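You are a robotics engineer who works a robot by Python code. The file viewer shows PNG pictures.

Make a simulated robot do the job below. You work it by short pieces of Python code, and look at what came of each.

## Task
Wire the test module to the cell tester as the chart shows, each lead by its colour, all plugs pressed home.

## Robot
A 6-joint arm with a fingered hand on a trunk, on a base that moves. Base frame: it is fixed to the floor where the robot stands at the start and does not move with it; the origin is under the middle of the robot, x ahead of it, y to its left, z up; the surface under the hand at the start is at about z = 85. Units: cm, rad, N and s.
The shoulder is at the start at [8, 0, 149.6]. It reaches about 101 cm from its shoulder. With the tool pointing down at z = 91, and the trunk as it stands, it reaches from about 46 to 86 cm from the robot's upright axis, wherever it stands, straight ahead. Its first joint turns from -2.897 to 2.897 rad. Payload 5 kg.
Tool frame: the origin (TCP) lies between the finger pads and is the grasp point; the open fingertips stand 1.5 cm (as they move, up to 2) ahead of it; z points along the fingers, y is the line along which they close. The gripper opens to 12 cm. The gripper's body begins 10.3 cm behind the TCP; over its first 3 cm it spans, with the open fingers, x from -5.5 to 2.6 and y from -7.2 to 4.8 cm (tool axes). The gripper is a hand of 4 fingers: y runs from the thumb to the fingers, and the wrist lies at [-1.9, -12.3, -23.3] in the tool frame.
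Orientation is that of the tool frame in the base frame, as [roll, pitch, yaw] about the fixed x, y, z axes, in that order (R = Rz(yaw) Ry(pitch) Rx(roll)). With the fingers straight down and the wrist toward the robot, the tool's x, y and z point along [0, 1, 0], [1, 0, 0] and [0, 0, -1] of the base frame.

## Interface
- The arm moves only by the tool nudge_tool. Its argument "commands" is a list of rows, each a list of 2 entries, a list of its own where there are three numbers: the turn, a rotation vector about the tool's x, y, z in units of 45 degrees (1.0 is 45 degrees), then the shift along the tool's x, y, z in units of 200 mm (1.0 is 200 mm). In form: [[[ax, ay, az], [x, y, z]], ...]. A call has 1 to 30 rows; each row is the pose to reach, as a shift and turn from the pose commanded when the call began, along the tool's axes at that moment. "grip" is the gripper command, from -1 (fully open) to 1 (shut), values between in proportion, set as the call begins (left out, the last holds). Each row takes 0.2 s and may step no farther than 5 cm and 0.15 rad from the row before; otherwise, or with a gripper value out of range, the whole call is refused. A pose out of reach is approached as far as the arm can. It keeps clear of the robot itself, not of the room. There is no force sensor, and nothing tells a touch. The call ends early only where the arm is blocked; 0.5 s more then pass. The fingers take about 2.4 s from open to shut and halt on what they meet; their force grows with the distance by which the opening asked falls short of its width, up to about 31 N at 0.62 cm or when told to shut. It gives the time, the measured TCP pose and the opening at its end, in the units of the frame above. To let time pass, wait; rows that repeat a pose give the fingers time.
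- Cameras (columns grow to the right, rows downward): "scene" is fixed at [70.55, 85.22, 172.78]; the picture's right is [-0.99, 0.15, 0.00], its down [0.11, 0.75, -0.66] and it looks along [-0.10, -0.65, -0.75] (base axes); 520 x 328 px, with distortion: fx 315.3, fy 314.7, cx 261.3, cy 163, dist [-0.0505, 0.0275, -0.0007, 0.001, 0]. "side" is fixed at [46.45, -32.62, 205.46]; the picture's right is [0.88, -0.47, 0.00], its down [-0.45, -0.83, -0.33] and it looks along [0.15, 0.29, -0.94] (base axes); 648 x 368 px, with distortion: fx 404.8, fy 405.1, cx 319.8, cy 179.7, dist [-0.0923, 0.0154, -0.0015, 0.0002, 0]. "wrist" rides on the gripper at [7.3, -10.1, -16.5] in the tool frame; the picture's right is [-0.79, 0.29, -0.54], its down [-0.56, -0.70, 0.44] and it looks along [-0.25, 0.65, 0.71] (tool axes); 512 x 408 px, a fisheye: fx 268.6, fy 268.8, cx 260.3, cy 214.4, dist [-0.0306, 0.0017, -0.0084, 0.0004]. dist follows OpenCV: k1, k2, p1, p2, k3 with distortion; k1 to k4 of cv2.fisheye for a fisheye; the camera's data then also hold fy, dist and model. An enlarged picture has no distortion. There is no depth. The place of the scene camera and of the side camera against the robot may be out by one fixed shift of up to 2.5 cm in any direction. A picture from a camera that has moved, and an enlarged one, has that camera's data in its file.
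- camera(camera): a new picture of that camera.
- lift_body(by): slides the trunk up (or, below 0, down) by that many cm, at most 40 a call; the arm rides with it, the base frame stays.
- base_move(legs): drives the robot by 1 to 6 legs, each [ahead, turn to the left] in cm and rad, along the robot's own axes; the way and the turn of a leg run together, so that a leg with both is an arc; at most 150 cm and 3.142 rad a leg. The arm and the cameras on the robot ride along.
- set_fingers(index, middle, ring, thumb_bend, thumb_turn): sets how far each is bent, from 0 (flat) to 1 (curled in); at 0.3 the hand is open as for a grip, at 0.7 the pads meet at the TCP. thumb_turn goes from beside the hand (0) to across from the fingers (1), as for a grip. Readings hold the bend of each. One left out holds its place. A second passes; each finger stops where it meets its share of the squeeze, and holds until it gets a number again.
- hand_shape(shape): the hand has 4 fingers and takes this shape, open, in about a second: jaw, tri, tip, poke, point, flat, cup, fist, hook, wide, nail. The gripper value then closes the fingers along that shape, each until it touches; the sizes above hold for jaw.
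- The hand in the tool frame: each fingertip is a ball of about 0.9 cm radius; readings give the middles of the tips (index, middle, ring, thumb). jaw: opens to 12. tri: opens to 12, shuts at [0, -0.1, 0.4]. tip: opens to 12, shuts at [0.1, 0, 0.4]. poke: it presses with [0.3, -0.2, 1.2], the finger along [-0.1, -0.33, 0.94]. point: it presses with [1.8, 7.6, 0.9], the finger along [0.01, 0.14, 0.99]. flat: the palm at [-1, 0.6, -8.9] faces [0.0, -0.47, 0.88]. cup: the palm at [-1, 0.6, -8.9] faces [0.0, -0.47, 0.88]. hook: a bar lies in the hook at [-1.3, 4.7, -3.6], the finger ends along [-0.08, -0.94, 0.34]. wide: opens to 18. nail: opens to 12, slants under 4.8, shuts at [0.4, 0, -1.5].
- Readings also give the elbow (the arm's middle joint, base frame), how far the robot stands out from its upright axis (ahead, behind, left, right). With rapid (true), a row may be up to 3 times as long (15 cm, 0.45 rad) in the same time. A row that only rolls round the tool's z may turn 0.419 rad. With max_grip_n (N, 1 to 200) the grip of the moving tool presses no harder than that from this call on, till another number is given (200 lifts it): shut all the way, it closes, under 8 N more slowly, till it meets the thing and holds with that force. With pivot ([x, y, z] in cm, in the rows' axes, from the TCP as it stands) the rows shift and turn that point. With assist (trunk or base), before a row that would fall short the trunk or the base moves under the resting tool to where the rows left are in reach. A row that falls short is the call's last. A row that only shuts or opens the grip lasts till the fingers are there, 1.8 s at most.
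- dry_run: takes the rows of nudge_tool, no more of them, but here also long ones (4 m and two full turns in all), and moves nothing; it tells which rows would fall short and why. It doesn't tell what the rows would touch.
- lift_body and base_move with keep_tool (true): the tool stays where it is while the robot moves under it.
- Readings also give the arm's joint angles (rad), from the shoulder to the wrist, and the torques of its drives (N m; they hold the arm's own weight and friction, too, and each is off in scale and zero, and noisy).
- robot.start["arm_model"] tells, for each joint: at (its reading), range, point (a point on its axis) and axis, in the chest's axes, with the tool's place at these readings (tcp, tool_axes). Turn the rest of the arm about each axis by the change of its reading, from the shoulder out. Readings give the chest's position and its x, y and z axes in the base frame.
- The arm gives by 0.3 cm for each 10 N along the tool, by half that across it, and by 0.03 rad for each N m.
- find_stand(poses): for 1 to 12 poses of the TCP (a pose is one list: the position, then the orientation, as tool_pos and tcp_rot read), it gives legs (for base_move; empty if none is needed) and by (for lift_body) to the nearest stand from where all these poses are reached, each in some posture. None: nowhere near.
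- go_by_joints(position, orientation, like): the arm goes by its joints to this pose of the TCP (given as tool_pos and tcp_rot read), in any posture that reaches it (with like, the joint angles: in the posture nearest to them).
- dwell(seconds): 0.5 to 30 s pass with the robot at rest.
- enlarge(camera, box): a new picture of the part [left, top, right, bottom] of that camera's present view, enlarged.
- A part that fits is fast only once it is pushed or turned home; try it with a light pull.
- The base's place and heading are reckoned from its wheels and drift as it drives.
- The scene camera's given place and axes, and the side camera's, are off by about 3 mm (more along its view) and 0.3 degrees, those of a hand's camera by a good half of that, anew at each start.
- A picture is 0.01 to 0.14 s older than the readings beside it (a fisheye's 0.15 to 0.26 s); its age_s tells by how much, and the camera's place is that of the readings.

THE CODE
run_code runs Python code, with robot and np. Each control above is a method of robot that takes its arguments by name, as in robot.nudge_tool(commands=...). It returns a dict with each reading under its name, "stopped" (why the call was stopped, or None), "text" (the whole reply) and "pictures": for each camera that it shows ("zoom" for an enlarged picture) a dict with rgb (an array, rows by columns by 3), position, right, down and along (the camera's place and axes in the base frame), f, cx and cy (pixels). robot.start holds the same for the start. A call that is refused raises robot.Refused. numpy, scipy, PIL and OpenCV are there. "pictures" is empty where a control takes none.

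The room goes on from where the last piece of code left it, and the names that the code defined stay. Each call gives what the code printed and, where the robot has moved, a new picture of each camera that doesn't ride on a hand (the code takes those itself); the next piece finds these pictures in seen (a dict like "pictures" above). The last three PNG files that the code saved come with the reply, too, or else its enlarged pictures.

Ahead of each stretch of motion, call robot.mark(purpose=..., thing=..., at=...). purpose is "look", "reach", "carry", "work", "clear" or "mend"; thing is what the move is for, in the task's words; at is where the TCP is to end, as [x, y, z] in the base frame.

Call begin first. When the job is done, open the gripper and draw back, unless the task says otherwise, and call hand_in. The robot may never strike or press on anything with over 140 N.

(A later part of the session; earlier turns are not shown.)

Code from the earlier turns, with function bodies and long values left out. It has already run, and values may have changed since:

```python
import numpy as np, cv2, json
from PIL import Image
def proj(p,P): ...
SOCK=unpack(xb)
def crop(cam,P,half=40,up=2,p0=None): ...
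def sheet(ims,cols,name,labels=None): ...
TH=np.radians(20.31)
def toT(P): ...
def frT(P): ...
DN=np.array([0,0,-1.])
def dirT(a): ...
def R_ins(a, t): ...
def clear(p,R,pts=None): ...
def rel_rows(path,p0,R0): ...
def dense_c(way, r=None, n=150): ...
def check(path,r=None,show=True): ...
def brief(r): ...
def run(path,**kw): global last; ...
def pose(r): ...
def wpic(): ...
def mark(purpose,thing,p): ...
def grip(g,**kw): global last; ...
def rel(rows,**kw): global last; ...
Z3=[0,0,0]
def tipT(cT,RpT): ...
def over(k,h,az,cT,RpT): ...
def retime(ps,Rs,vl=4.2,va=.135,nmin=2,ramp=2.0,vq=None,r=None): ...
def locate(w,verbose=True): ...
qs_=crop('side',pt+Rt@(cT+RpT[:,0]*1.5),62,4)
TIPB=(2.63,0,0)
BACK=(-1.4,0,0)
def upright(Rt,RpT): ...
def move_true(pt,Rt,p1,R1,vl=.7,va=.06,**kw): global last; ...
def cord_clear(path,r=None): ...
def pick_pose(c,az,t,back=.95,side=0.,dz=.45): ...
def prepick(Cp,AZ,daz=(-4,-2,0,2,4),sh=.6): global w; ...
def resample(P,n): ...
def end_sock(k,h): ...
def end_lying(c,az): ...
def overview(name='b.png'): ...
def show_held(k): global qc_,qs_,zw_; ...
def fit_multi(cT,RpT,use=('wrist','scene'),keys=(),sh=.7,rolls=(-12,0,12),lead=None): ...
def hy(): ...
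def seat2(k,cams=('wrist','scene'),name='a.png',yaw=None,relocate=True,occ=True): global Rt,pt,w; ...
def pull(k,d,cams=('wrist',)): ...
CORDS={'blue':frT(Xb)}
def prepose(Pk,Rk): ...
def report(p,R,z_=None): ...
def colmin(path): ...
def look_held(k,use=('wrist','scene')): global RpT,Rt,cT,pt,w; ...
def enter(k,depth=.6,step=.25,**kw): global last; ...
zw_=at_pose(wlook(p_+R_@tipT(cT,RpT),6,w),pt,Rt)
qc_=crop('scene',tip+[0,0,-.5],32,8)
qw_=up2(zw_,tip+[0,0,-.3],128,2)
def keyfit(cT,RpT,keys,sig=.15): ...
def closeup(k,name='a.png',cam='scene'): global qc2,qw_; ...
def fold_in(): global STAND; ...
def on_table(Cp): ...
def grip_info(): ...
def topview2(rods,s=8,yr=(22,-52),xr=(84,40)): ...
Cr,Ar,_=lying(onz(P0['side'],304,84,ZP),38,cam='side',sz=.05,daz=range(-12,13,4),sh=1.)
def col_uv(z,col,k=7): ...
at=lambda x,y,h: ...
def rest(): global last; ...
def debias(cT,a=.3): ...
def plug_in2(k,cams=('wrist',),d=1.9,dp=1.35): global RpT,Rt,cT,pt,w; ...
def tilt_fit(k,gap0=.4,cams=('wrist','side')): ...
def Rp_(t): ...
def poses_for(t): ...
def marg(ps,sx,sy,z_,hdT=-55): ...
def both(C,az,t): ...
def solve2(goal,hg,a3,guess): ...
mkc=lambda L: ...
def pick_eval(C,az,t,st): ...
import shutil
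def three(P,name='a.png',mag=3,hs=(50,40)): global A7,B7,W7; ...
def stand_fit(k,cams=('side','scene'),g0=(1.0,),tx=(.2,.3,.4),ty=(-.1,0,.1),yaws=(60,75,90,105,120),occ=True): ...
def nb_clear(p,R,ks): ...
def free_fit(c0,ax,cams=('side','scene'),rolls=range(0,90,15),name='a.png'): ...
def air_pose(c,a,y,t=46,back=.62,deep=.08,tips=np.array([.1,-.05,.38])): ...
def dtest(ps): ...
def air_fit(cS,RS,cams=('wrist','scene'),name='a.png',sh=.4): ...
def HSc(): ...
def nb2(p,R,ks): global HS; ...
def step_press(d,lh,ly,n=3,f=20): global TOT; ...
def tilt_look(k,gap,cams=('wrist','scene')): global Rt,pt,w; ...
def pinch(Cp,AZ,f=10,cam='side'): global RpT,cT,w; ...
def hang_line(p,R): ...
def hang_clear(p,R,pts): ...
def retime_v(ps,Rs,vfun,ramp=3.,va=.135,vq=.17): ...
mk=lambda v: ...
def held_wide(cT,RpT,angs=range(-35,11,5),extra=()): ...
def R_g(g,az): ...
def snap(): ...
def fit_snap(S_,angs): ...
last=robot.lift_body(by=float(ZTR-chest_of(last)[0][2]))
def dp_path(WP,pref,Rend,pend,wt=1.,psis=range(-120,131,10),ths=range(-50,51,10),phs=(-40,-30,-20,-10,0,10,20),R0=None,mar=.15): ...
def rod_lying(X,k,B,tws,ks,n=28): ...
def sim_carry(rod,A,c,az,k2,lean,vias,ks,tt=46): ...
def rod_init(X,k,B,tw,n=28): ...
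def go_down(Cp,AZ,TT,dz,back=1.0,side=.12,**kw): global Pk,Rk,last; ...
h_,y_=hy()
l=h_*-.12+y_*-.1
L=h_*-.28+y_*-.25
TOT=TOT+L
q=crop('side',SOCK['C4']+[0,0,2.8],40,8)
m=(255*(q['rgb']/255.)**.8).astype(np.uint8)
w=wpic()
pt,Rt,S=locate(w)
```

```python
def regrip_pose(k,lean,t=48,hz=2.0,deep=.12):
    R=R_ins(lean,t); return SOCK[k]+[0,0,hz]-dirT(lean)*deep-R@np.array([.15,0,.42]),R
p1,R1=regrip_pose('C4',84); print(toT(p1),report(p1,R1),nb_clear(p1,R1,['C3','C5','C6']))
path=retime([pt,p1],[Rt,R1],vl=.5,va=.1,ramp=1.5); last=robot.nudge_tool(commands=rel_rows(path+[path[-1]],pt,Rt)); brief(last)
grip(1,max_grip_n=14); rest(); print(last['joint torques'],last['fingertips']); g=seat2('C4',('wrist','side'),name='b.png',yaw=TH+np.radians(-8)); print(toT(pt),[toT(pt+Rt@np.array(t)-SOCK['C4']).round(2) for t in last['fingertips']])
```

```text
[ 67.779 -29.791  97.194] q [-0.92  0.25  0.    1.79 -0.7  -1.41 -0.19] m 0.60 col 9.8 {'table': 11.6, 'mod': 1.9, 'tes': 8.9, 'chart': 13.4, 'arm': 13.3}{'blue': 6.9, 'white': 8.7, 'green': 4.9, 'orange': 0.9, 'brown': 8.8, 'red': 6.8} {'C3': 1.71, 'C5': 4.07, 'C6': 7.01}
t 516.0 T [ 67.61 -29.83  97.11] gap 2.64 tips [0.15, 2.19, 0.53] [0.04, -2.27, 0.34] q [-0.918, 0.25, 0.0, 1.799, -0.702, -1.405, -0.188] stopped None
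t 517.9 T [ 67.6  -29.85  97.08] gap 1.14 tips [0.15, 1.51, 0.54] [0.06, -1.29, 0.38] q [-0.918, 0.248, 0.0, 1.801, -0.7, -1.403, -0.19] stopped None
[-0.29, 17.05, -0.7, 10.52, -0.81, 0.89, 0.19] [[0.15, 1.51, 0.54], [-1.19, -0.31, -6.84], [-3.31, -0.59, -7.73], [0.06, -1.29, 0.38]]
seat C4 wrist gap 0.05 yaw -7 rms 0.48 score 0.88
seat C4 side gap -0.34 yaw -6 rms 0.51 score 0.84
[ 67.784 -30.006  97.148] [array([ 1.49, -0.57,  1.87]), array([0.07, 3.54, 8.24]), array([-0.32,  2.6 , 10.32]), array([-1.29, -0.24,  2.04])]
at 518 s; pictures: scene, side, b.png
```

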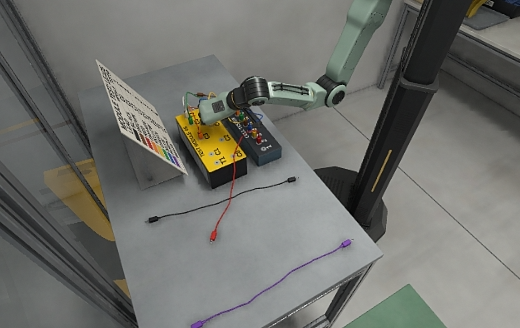

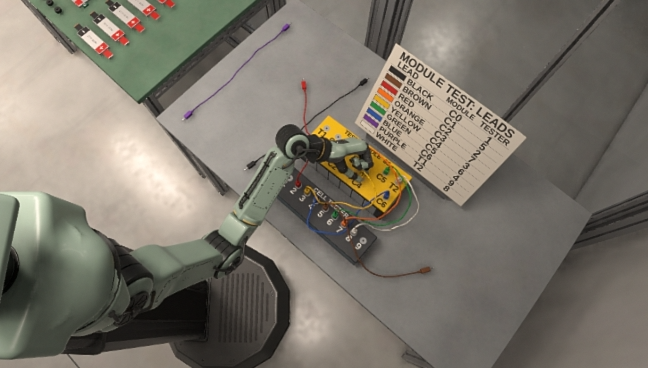

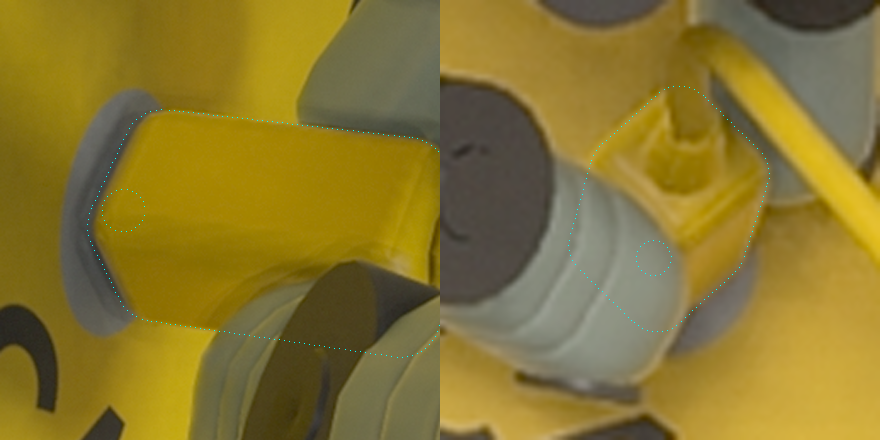

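```python
mark('work','press yellow home in C4',SOCK['C4']+[0,0,2.2]); TOT=np.zeros(3); step_press(1.1,-.1,-.1,n=4,f=20); g=seat2('C4',('wrist',),name='b.png')
if g[0]<.08:
    PRESSED=TOT; g=pull('C4',1.3,('wrist',))
```

```text
t 519.6 T [ 67.74 -29.72  96.79] gap 1.06 tips [0.15, 1.51, 0.54] [-0.1, -1.2, 0.33] q [-0.918, 0.243, 0.0, 1.792, -0.707, -1.384, -0.175] stopped None
  tq [0.88, 7.84, -0.67, 3.6, 1.36, -1.1, 0.33]
[0.32, 7.92, -0.57, 3.47, 1.51, -1.03, 0.4] [[0.15, 1.51, 0.54], [-0.1, -1.2, 0.33]]
seat C4 wrist gap -0.00 yaw -8 rms 0.54 score 0.89
t 521.3 T [ 67.68 -29.9   97.19] gap 1.02 tips [0.22, 1.45, 0.46] [0.22, -1.3, 0.29] q [-0.916, 0.25, 0.0, 1.803, -0.698, -1.407, -0.194] stopped None
  tq [-0.27, 18.99, -0.71, 12.55, -1.57, 1.67, 0.15]
seat C4 wrist gap -0.06 yaw -8 rms 0.77 score 0.87
at 521 s; pictures: scene, side, b.png, a.png
```

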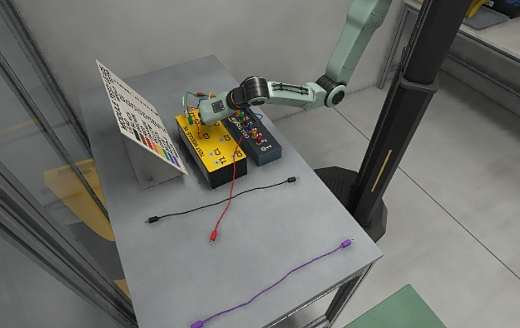

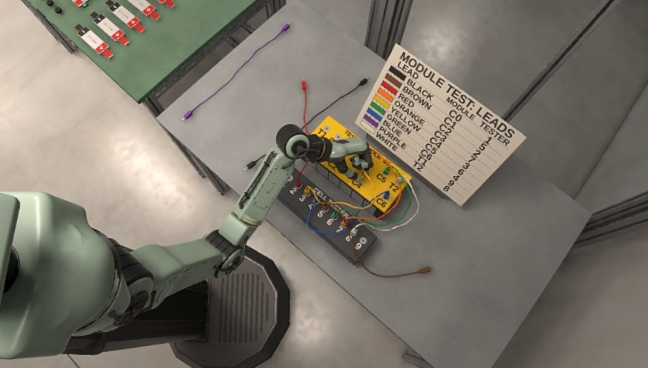

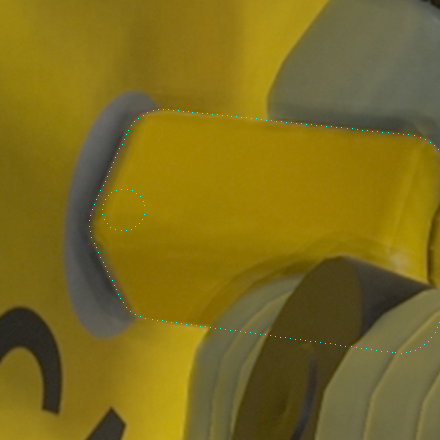

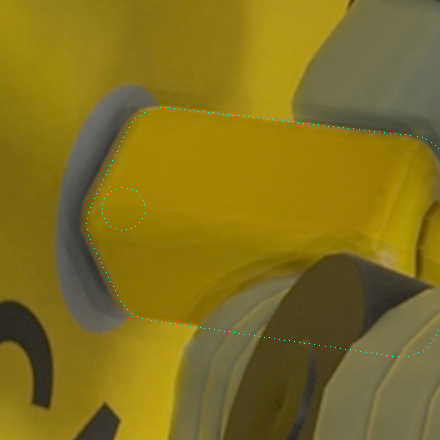

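```python
fold_in(); KS=('2','3','4','5','6','7','8','C3','C4','C5','C6','T2'); Fr=toT(Cr); Br=end_lying(Fr,50)
XR=np.array([toT(SOCK['2'])+[0,0,3.9],(55.3,-16.6,96.6),(58,-15.8,97.5),(62,-14.2,97),(66,-12,95.8),(69.3,-9.3,94.3),(72,-6,89.5),(76,-2,85.8),Br[0]],float); print(resample(XR,24)[1])
res_=[]
for nm,lean,vias in (('direct',105,[((77,1,103),-35,20),((68,-12,110),0,-30)]),('high',105,[((76,3,104),-40,20),((63,-11,119),-15,-15),((62,-28,115),10,-38)]),('high',125,[((76,3,104),-40,20),((63,-11,119),-5,-15),((62,-28,115),30,-38)]),('high',90,[((76,3,104),-40,20),((63,-11,119),-20,-15),((62,-28,115),0,-38)])):
    o=[]
    for tw in (-40,0,40):
        rod,h=rod_init(XR,'2',Br,tw,n=24); X1,X2,th,hist=sim_carry(rod,end_sock('2',h),Fr,50,'C2',lean,vias,KS); print(nm,lean,tw,'twist',round(th)); o.append(X2)
    res_.append(topview2([XR]+o))
sheet(res_,2,'a.png')
```

```text
41.511295899305324
direct 105 -40 twist -15
direct 105 0 twist -16
direct 105 40 twist -13
high 105 -40 twist -15
high 105 0 twist -16
high 105 40 twist -13
high 125 -40 twist -15
high 125 0 twist -16
high 125 40 twist -15
high 90 -40 twist -16
high 90 0 twist -15
high 90 40 twist -12
at 521 s; pictures: a.png
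```

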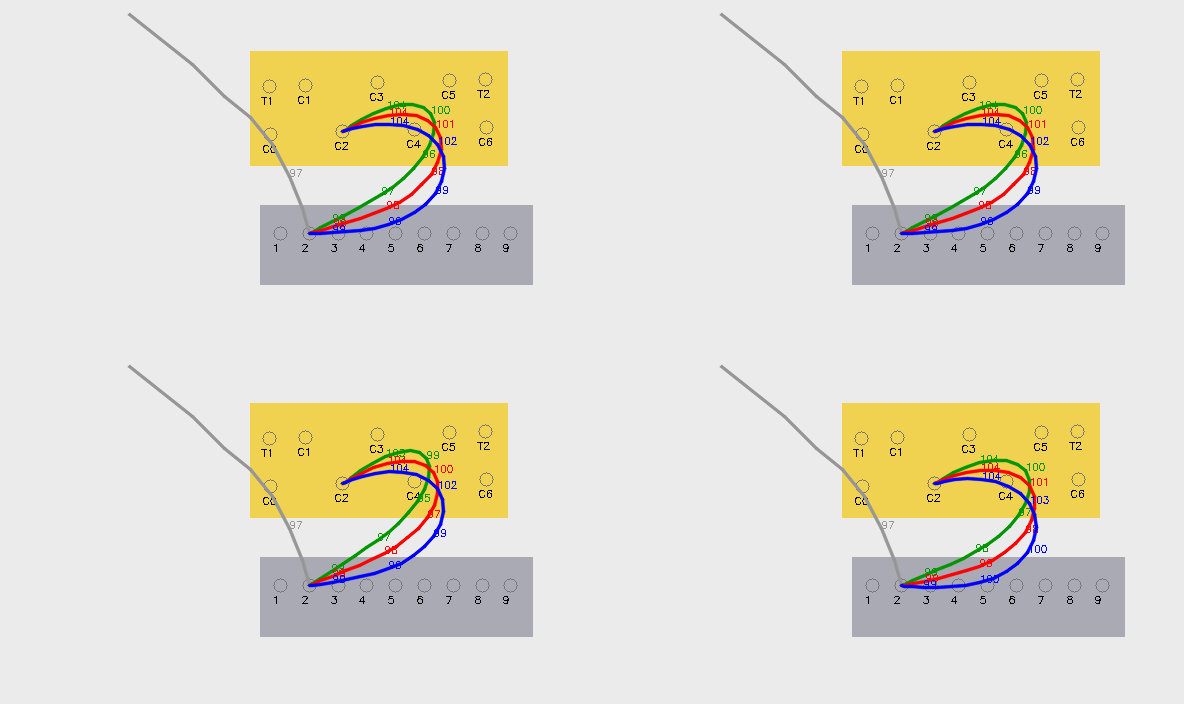

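```python
CORDS['red']=frT(resample(XR,40)[0]); p_,R_=pose(last); Pk,Rk=pick_pose(Cr,50,47); pre=prepose(Pk,Rk); print(report(Pk,Rk)); pa=pre+frT((-1.5,-1.5,6))
V=dp_path([(69,-22,105),(74,-8,105.5)],[(-10,-30),(-30,15)],Rk,pa)
ps,Rs=dense_c([(p_-R_[:,2]*2.4+[0,0,.1],R_)]+V+[(pa,Rk),(pre,Rk)],n=300); path=retime(ps,Rs,vl=4.2,va=.148,vq=.22,ramp=2.5); m=check(path); cord_clear(path); t_=dtest(path[:30]); print(colmin(path),t_)
mn=min(min(clear(p,R)['mod'],clear(p,R)['chart']) for p,R in path[3:]); print(mn)
if t_.startswith('every') and mn>2.5:
    mark('reach','red lead, free plug',Pk); run([(p_-[0,0,.1],R_)]*3+path,grip=.55,max_grip_n=8); rest(); print(last['joint torques'])
    Cp,AZ=prepick(Cr,50,daz=range(-6,7,2),sh=.9); print(toT(on_table(Cp)),toT(Cr)); overview('b.png')
```

```text
q [-1.2   0.43  0.    1.08 -0.46 -0.59  1.61] m 0.62 col 9.5 {'table': 0.7, 'mod': 5.5, 'tes': 10.9, 'chart': 12.2, 'arm': 7.5}{'blue': 21.8, 'white': 35.5, 'green': 28.2, 'orange': 23.4, 'brown': 25.1, 'red': 1.2}
   (69, -22, 105) (-20, -20, -10) [-0.99  0.34  0.    1.98 -0.6  -1.62  0.1 ]
   (74, -8, 105.5) (-30, 20, -10) [-1.07  0.34  0.    1.95 -0.35 -1.47  0.8 ]
rows 17 joint margin 0.38 at 5 max dq 0.18 {'table': 3.2, 'mod': 2.5, 'tes': 9.5, 'chart': 11.6, 'arm': 8.0} q end [-1.18  0.38  0.    1.24 -0.38 -0.67  1.52]
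  cord orange [1, 1, 2, 4, 5, 7, 9, 12, 13, 14, 16, 16, 17, 18, 20, 21, 21]
  cord red [7, 9, 11, 11, 11, 9, 9, 9, 10, 11, 12, 10, 9, 7, 5, 3, 2]
9.2 every row is in reach
3.7
t 526.6 T [82.24  5.75 88.84] gap 2.74 tips [0.08, 2.22, 0.51] [0.01, -2.38, 0.28] q [-1.185, 0.384, 0.0, 1.23, -0.387, -0.677, 1.525] stopped None
  err [ 0.07 -0.05  0.06] [-0.003  0.    -0.003]
[0.2, 21.43, -0.57, 11.5, -0.31, 1.5, 0.08]
lying T [83.81  7.66 85.66] az 50.2 rms 0.63 score 0.81
[83.681  7.649 85.84 ] [83.811  7.759 85.832]
at 527 s; pictures: scene, side, a.png, b.png
```

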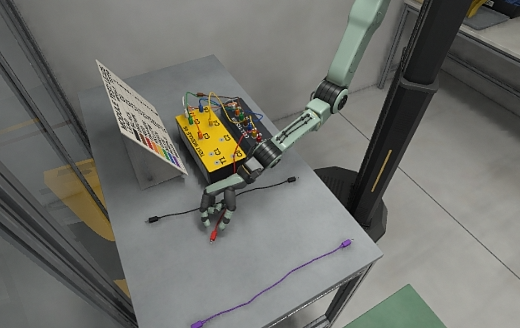

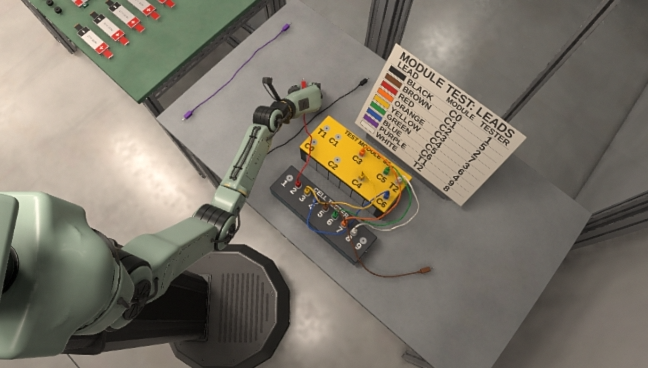

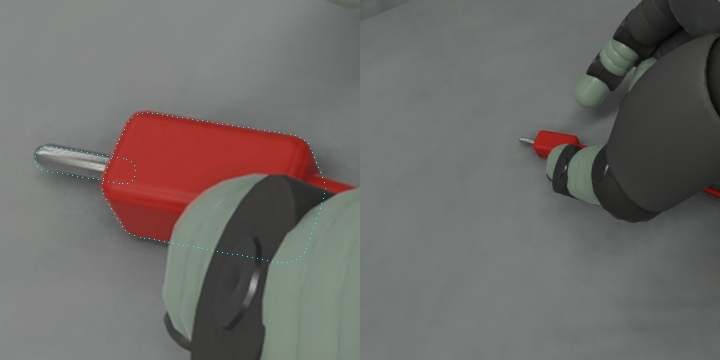

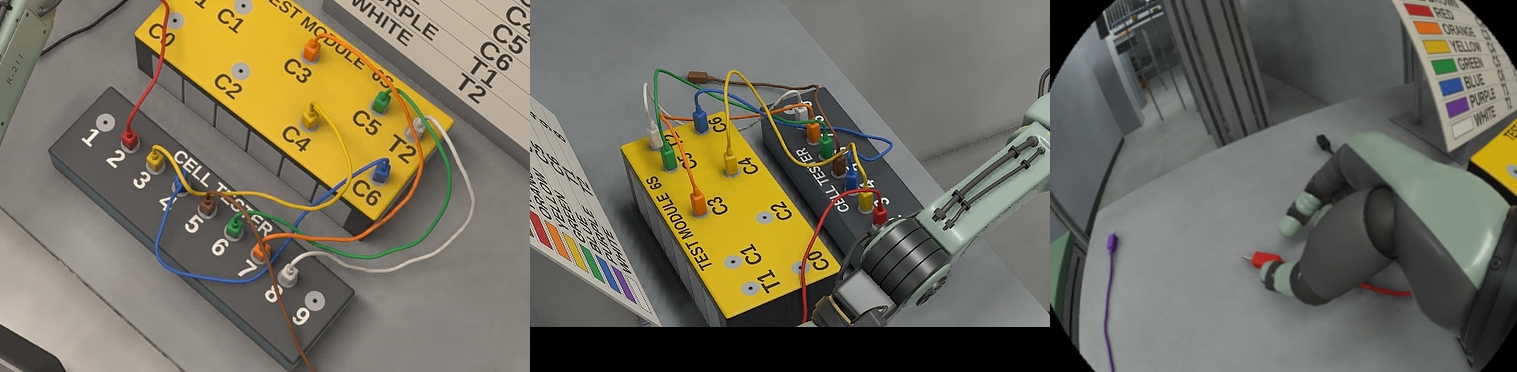

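```python
o=w['position']; Cp=o+(Cp-o)*(85.73-o[2])/(Cp[2]-o[2]); go_down(Cp,AZ,47,.46,back=1.02); e=pose(last)[0][2]-Pk[2]; print(e)
if e<.25: pinch(Cp,AZ,cam='scene')
```

```text
t 528.2 T [83.17  6.95 86.38] gap 2.76 tips [0.08, 2.22, 0.51] [0.08, -2.3, 0.34] q [-1.194, 0.429, 0.0, 1.086, -0.442, -0.585, 1.592] stopped None
  err [-0.03  0.16  0.19] [-0.002 -0.001  0.003]
  tq [0.23, 19.44, -0.57, 9.66, -0.18, 0.9, -0.09]
0.18999999999999773
t 528.9 T [83.14  7.   86.35] gap 1.57 tips [0.29, 1.61, 0.53] [0.2, -1.92, 0.44] q [-1.194, 0.429, 0.0, 1.086, -0.442, -0.585, 1.593] stopped None
  tq [0.68, 20.19, -0.53, 9.29, -0.4, 0.86, -0.11]
held c [0.15 0.05 1.33] pitch 47.9 yaw 0.4 roll 0.4 rms 0.58 score 0.78
tips in plug frame [[-0.37, -1.7, 0.42], [-0.53, 1.83, 0.39]]
at 529 s; pictures: scene, side, a.png
```

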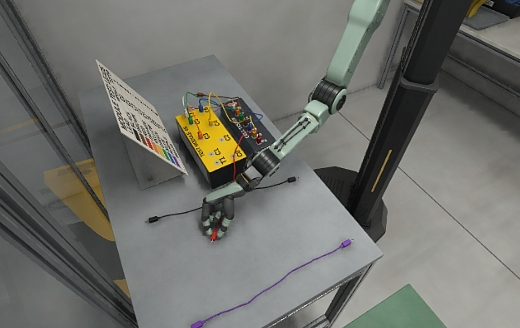

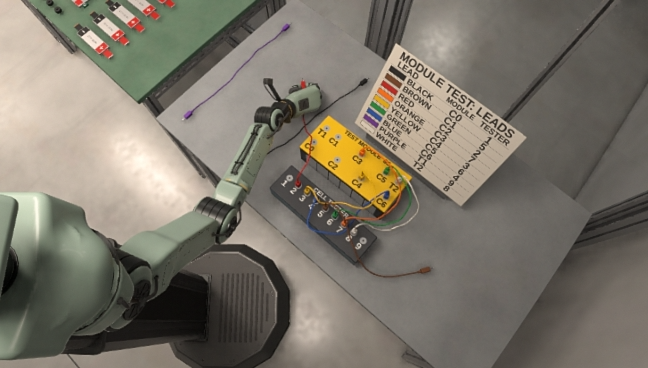

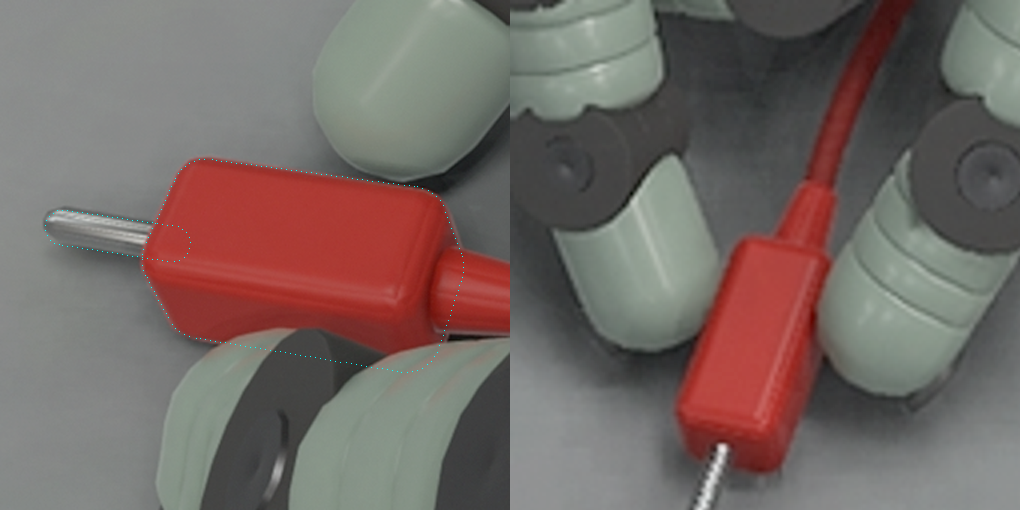

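```python
p_,R_=pose(last); rel([(Z3,R_.T@np.array([0,0,.1]))]*2); rest(); brief(last); print(last['joint torques'])
S1=snap(); c_,R2,im=fit_snap(S1,(40,48)); Image.fromarray(im).save('a.png')
```

```text
t 530.0 T [83.22  6.9  86.36] gap 0.99 tips [0.17, 1.16, 0.51] [0.24, -1.63, 0.46] q [-1.194, 0.431, 0.0, 1.084, -0.442, -0.586, 1.593] stopped None
  tq [1.03, 20.54, -0.77, 10.18, -0.4, 0.91, -0.08]
t 530.5 T [83.22  6.88 86.36] gap 0.99 tips [0.17, 1.16, 0.51] [0.24, -1.63, 0.46] q [-1.194, 0.431, 0.0, 1.084, -0.442, -0.586, 1.593] stopped None
[0.9, 20.14, -0.53, 9.91, -0.44, 0.89, -0.04]
t 530.5 [ 0.16 -0.12  1.39] pitch 47.4 yaw -1.2 roll 1.6 rms 0.54 sc 0.77 tips [[-0.55, -1.4, 0.4], [-0.49, 1.39, 0.41]]
at 530 s; pictures: scene, side, a.png
```

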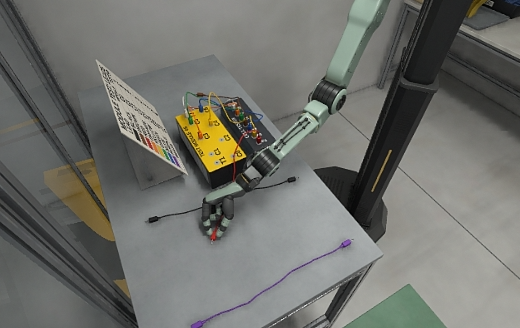

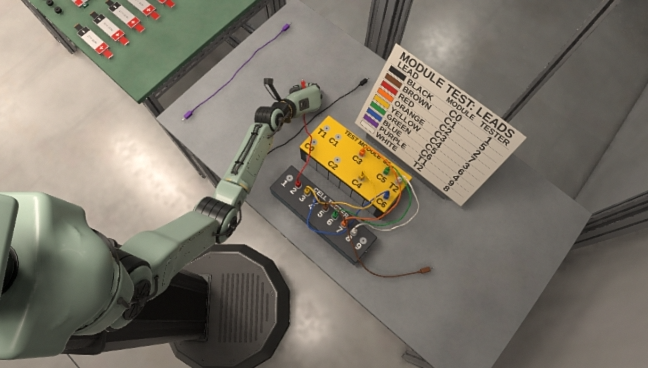

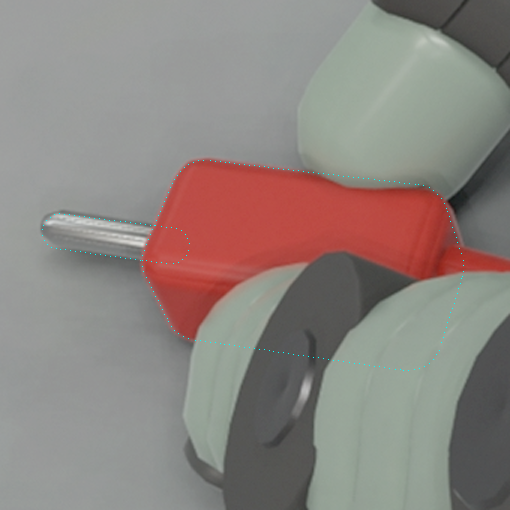

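```python
cT,RpT=debias(c_),R2; p_,R_=pose(last); pe,Re=over('C2',1.8,100,cT,RpT); print(report(*over('C2',-1.4,100,cT,RpT)),nb2(*over('C2',-1.4,100,cT,RpT),['C3','C4'])); pa=pe+frT((-.3,-2,5))
V=dp_path([(79.5,4.5,96),(72,-2,108),(64,-12,118),(63.5,-26,114)],[(-40,40),(-30,20),(-10,-12),(8,-38)],Re,pa)
ps,Rs=dense_c([(p_+[0,0,2],R_)]+V+[(pa,Re),(pe,Re)],n=300); path=retime(ps,Rs,vl=4,va=.148,vq=.22,ramp=2.5); m=check(path); t_=dtest(path[:30]); print(colmin(path),t_)
dm=max(np.linalg.norm(p-SOCK['2']-[0,0,3.9]) for p,R in path); print(dm)
if t_.startswith('every') and dm<39:
    mark('carry','red lead to module socket C2',pe); run([(p_,R_)]+path,grip=1,max_grip_n=12); rest()
    S1=snap(); c_,R2,im=fit_snap(S1,(33,41,49,57)); cT,RpT=debias(c_),R2
    look_held('C2',('wrist','side')); grip_info(); overview('b.png')
```

```text
q [-1.08  0.18  0.    1.89 -0.64 -1.34 -0.28] m 0.66 col 8.7 {'table': 11.6, 'mod': 2.0, 'tes': 8.7, 'chart': 14.0, 'arm': 14.5}{'blue': 10.0, 'white': 18.1, 'green': 13.5, 'orange': 5.7, 'brown': 11.8, 'red': 3.7} {'C3': 5.14, 'C4': 7.63}
   (79.5, 4.5, 96) (-40, 40, 0) [-1.2   0.37  0.    1.53 -0.33 -1.04  1.34]
   (72, -2, 108) (-30, 20, -10) [-1.22  0.38  0.    1.97 -0.45 -1.58  0.87]
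   (64, -12, 118) (-10, -10, -20) [-1.15  0.39  0.    2.36 -0.52 -1.81  0.02]
   (63.5, -26, 114) (0, -40, -10) [-0.96  0.29  0.    2.31 -0.56 -1.67 -0.53]
rows 23 joint margin 0.19 at 13 max dq 0.19 {'table': 1.5, 'mod': 4.8, 'tes': 11.2, 'chart': 12.1, 'arm': 7.7} q end [-1.08  0.21  0.    1.95 -0.63 -1.42 -0.33]
8.9 every row is in reach
37.72429636163833
t 535.8 T [ 67.55 -20.08 100.19] gap 0.83 tips [0.17, 1.16, 0.51] [0.22, -1.57, 0.43] q [-1.08, 0.202, 0.0, 1.953, -0.637, -1.41, -0.321] stopped None
  err [-0.09  0.18 -0.21] [ 0.001 -0.003 -0.004]
t 536.3 [ 0.25 -0.03  1.54] pitch 44.7 yaw 0.3 roll 17.6 rms 0.77 sc 0.91 tips [[-0.66, -1.14, 0.81], [-0.73, 1.53, 0.26]]
locate dT [ 0.05 -0.08  0.12] [-0.001  0.    -0.003] {'T1': 0.01, 'C1': 0.01, 'C0': 0.013, 'C2': 0.024, '1': 0.009}
refit c [ 0.32 -0.17  1.28] moved [-0.03 -0.   -0.01] pitch 44.7 yaw 0.4 rms 0.79 score 0.90
multi c [ 0.37 -0.25  1.15] pitch 45.2 yaw 1.0 roll 23.2 rms 0.77 key err []
tip - socket (T) [0.07 0.28 1.63] axis [ 0.037  0.043 -0.998]
model: wrist tip [175. 222.] side back [764. 207.] scene tip ball [1264.  316.]
tips in plug frame [[-0.57, -1.18, 0.84], [-0.67, 1.42, 0.03]]
at 536 s; pictures: scene, side, a.png, b.png
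```

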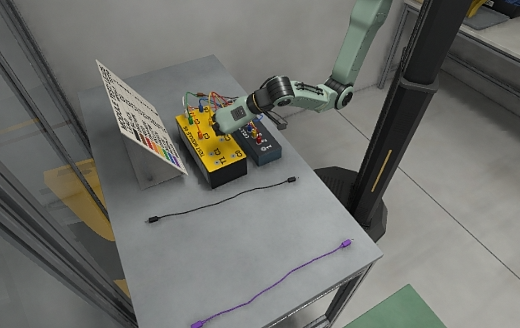

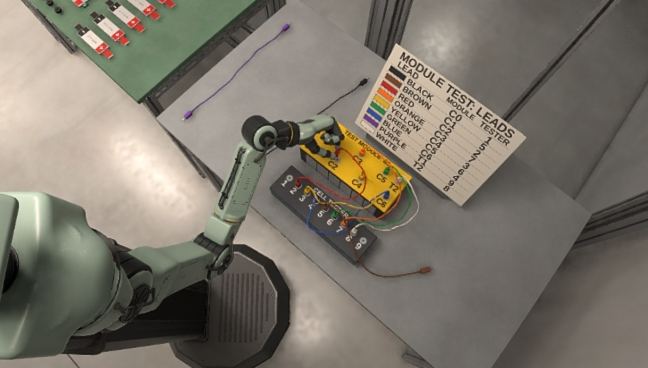

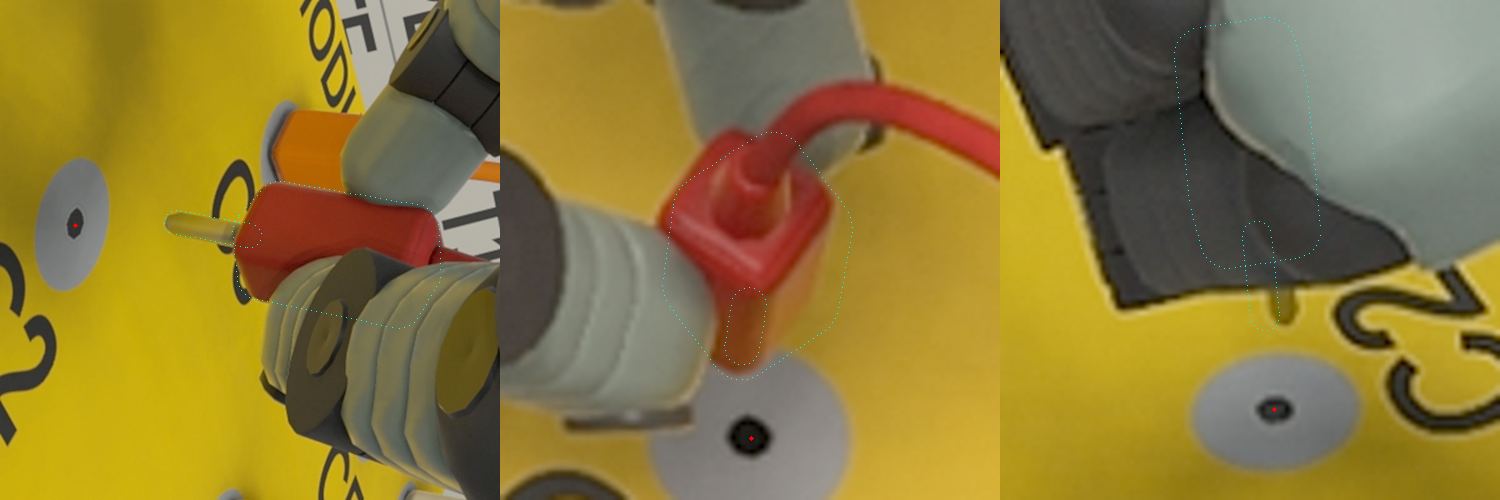

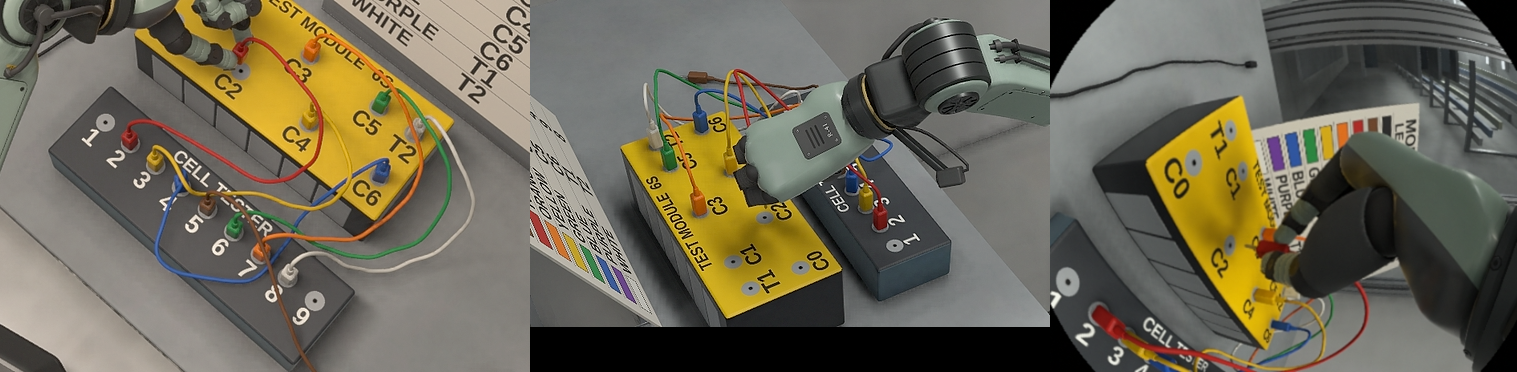

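```python
def unroll(RpT):
    ax=RpT[:,0]; y=np.array([0,-1.,0]); y-=ax*(y@ax); y/=np.linalg.norm(y); return np.c_[ax,y,np.cross(ax,y)]
cT,RpT=keyfit(cT,unroll(RpT),[(zw_,(176,222),TIPB),(qc_,(282,311),TIPB),(qs_,(251,203),BACK)])
cT,RpT=fit_multi(cT,RpT,('wrist','side'),keys=[(qc_,(282,311),TIPB,.02),(qs_,(251,203),BACK,.03)],rolls=(0,)); show_held('C2'); grip_info(); shutil.copy('a.png','c.png')
def align3(k,h=.4):
    global w,pt,Rt
    mark('work','plug into '+k,SOCK[k]+[0,0,4.]); R1=upright(Rt,RpT); p1=SOCK[k]+[0,0,h]-R1@tipT(cT,RpT); move_true(pt,Rt,p1,R1); rest()
    w=wpic(); pt,Rt,S=locate(w); show_held(k); closeup(k,'b.png'); print(np.array(last['fingertips'])[[0,3]].tolist())
align3('C2')
```

```text
key res [0.01 0.01 0.  ]
multi c [ 0.37 -0.37  0.93] pitch 43.9 yaw 0.8 roll 5.5 rms 0.71 key err [0.018, 0.043]
tip - socket (T) [-0.1   0.48  1.79] axis [ 0.029  0.065 -0.997]
model: wrist tip [170. 219.] side back [768. 204.] scene tip ball [1263.  316.]
tips in plug frame [[-0.42, -1.51, 0.31], [-0.5, 1.21, 0.32]]
t 537.4 T [ 67.73 -20.54  98.77] gap 1.04 tips [0.17, 1.16, 0.51] [0.33, -1.55, 0.28] q [-1.094, 0.204, 0.0, 1.892, -0.691, -1.388, -0.323] stopped None
  tq [0.39, 16.74, -0.64, 10.72, -0.73, 1.29, 0.17]
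locate dT [0.08 0.07 0.04] [-0.    -0.003 -0.005] {'T1': 0.011, 'C1': 0.008, 'C0': 0.01, 'C2': 0.031, '1': 0.009}
tip - socket (T) [-0.   -0.05  0.35] axis [-0.001  0.002 -1.   ]
model: wrist tip [170. 219.] side back [761. 198.] scene tip ball [1263.  316.]
tip - socket [-0.   -0.05  0.35] axis [-0.001  0.002 -1.   ]
[[0.17, 1.16, 0.51], [0.33, -1.55, 0.28]]
at 538 s; pictures: scene, side, c.png, a.png, b.png
```

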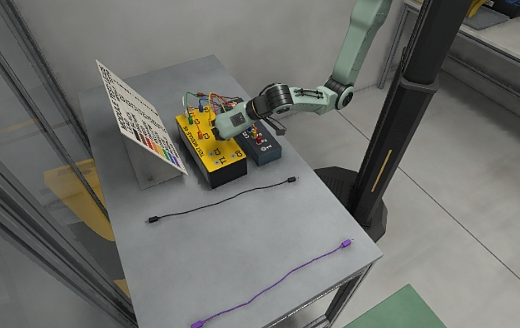

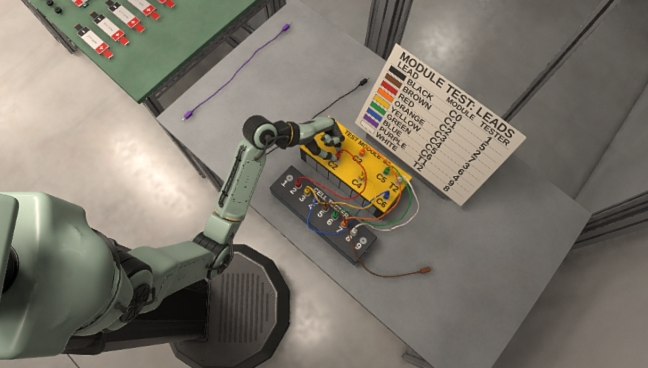

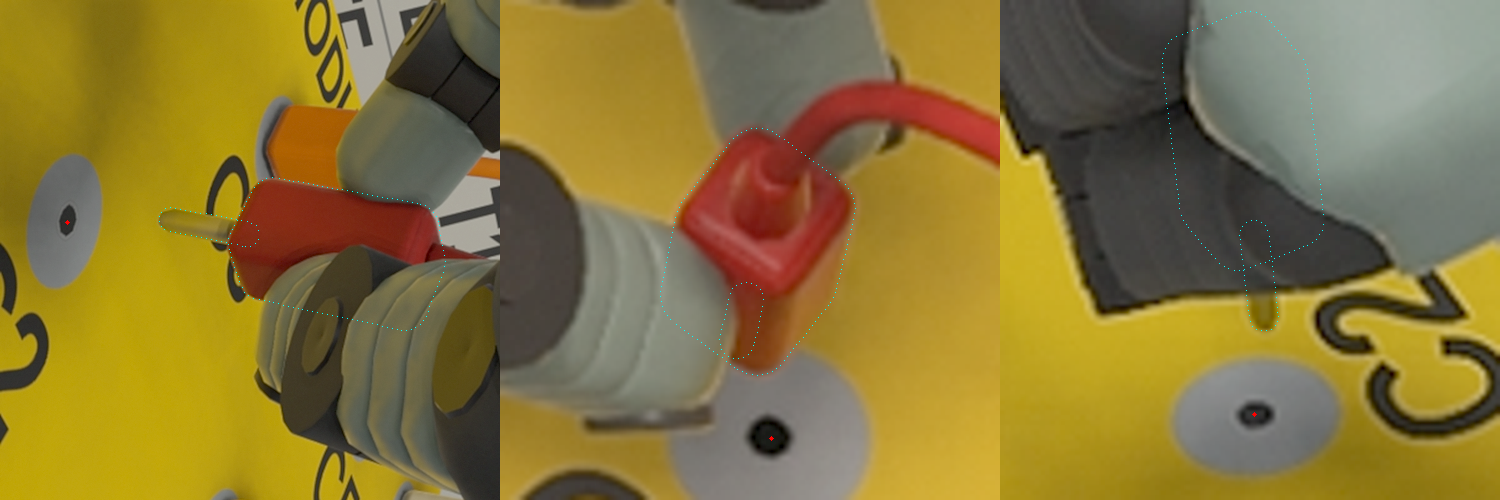

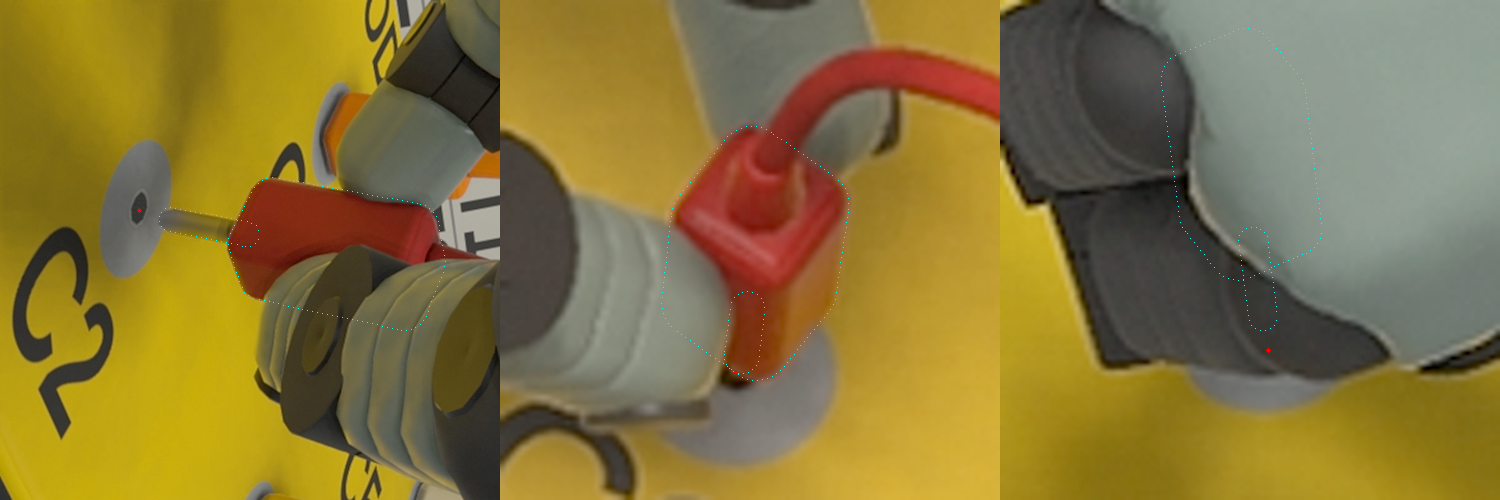

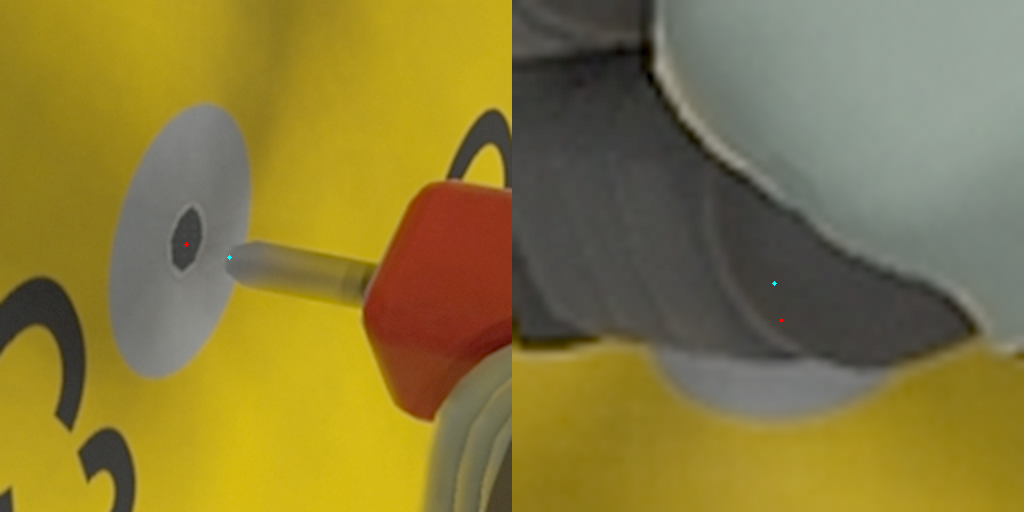

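```python
SOCK['C2']=SOCK['C2']+frT([.025,.04,0]); cT,RpT=keyfit(cT,RpT,[(qw_,(246,262),TIPB),(qs_,(761-500,198),BACK)],sig=.02); print(toT(pt+Rt@tipT(cT,RpT)-SOCK['C2']).round(2))
enter('C2',.7); TOT=np.zeros(3); print(last['joint torques'])
step_press(.45,-.14,-.13,f=15); x=tilt_look('C2',.65,('wrist','side'))
```

```text
key res [0. 0.]
[-0.03 -0.1   0.32]
t 540.0 T [ 67.89 -20.29  97.94] gap 1.0 tips [0.33, 1.19, 0.51] [0.27, -1.62, 0.23] q [-1.098, 0.197, 0.0, 1.873, -0.696, -1.368, -0.304] stopped None
[0.47, 14.09, -0.67, 8.99, -0.48, 0.79, 0.27]
t 540.9 T [ 67.7  -20.32  97.52] gap 0.89 tips [0.19, 1.08, 0.52] [0.27, -1.62, 0.23] q [-1.094, 0.19, 0.0, 1.871, -0.696, -1.356, -0.297] stopped None
  tq [1.31, 12.8, -0.66, 8.6, -0.42, 0.32, 0.24]
[0.57, 12.59, -0.62, 8.12, -0.41, 0.12, 0.2] [[0.19, 1.08, 0.52], [0.27, -1.62, 0.23]]
gap 0.59 yaw 10 top leans (x,y) -0.020 -0.021 shift [-0.02 -0.  ] rms 0.55
tip - socket [-0.13  0.02 -0.9 ] axis [ 0.    -0.002 -1.   ]
at 541 s; pictures: scene, side, a.png, b.png
```

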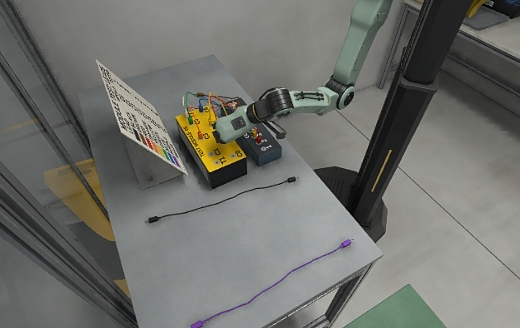

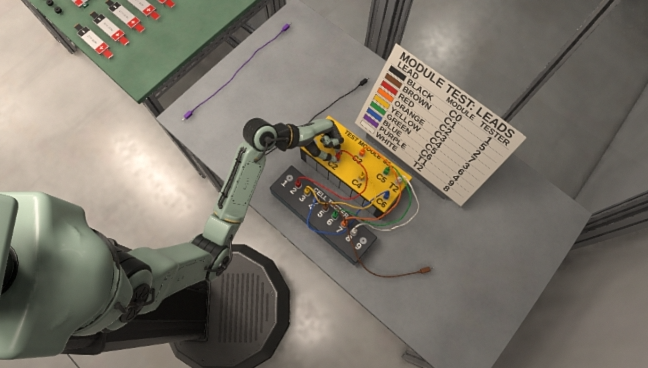

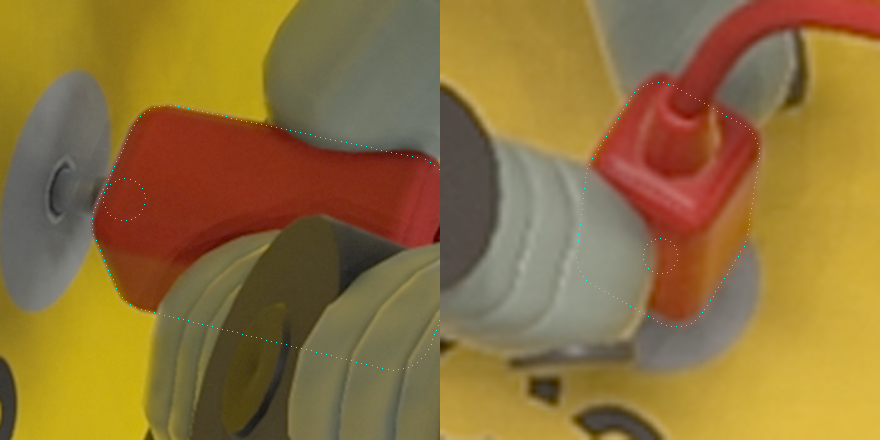

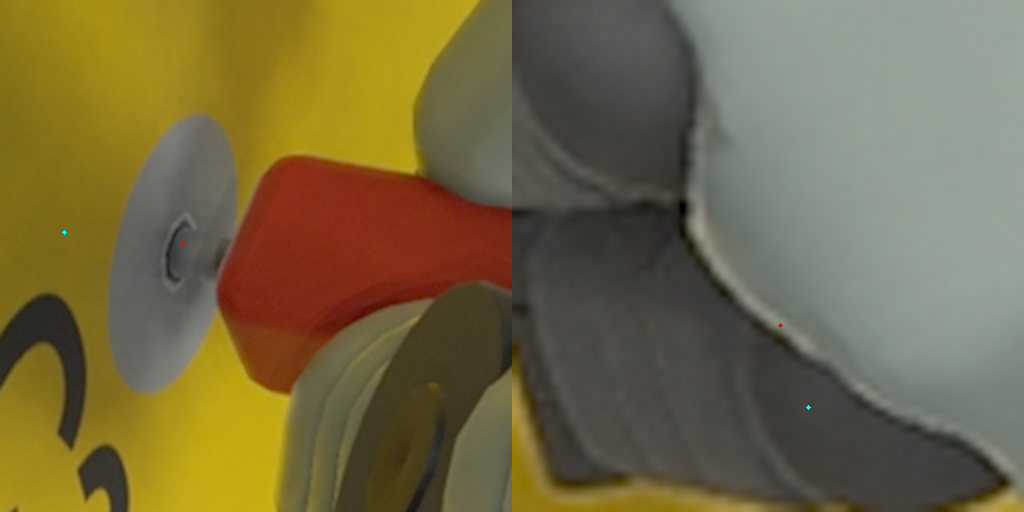

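```python
step_press(1.4,-.2,-.13,n=5,f=17); g=seat2('C2',('wrist',),name='b.png')
if g[0]<.08:
    PRESSED=TOT; g=pull('C2',1.3,('wrist',))
```

```text
t 542.9 T [ 67.65 -20.51  96.8 ] gap 1.0 tips [0.38, 1.16, 0.53] [0.09, -1.54, 0.35] q [-1.096, 0.178, 0.0, 1.854, -0.709, -1.326, -0.278] stopped None
  tq [1.34, 5.08, -0.76, 2.15, 1.08, -1.9, 0.43]
[1.7, 5.95, -0.64, 2.81, 0.76, -1.56, 0.33] [[0.38, 1.16, 0.53], [-0.03, -1.55, 0.31]]
seat C2 wrist gap -0.00 yaw 14 rms 0.96 score 0.99
t 544.6 T [ 67.77 -20.44  96.97] gap 0.82 tips [0.3, 1.21, 0.48] [0.15, -1.6, 0.46] q [-1.098, 0.188, 0.0, 1.859, -0.703, -1.351, -0.293] stopped None
  tq [0.37, 19.37, -0.53, 13.16, -1.89, 1.98, 0.06]
seat C2 wrist gap 0.03 yaw 25 rms 0.96 score 0.99
at 545 s; pictures: scene, side, b.png, a.png
```

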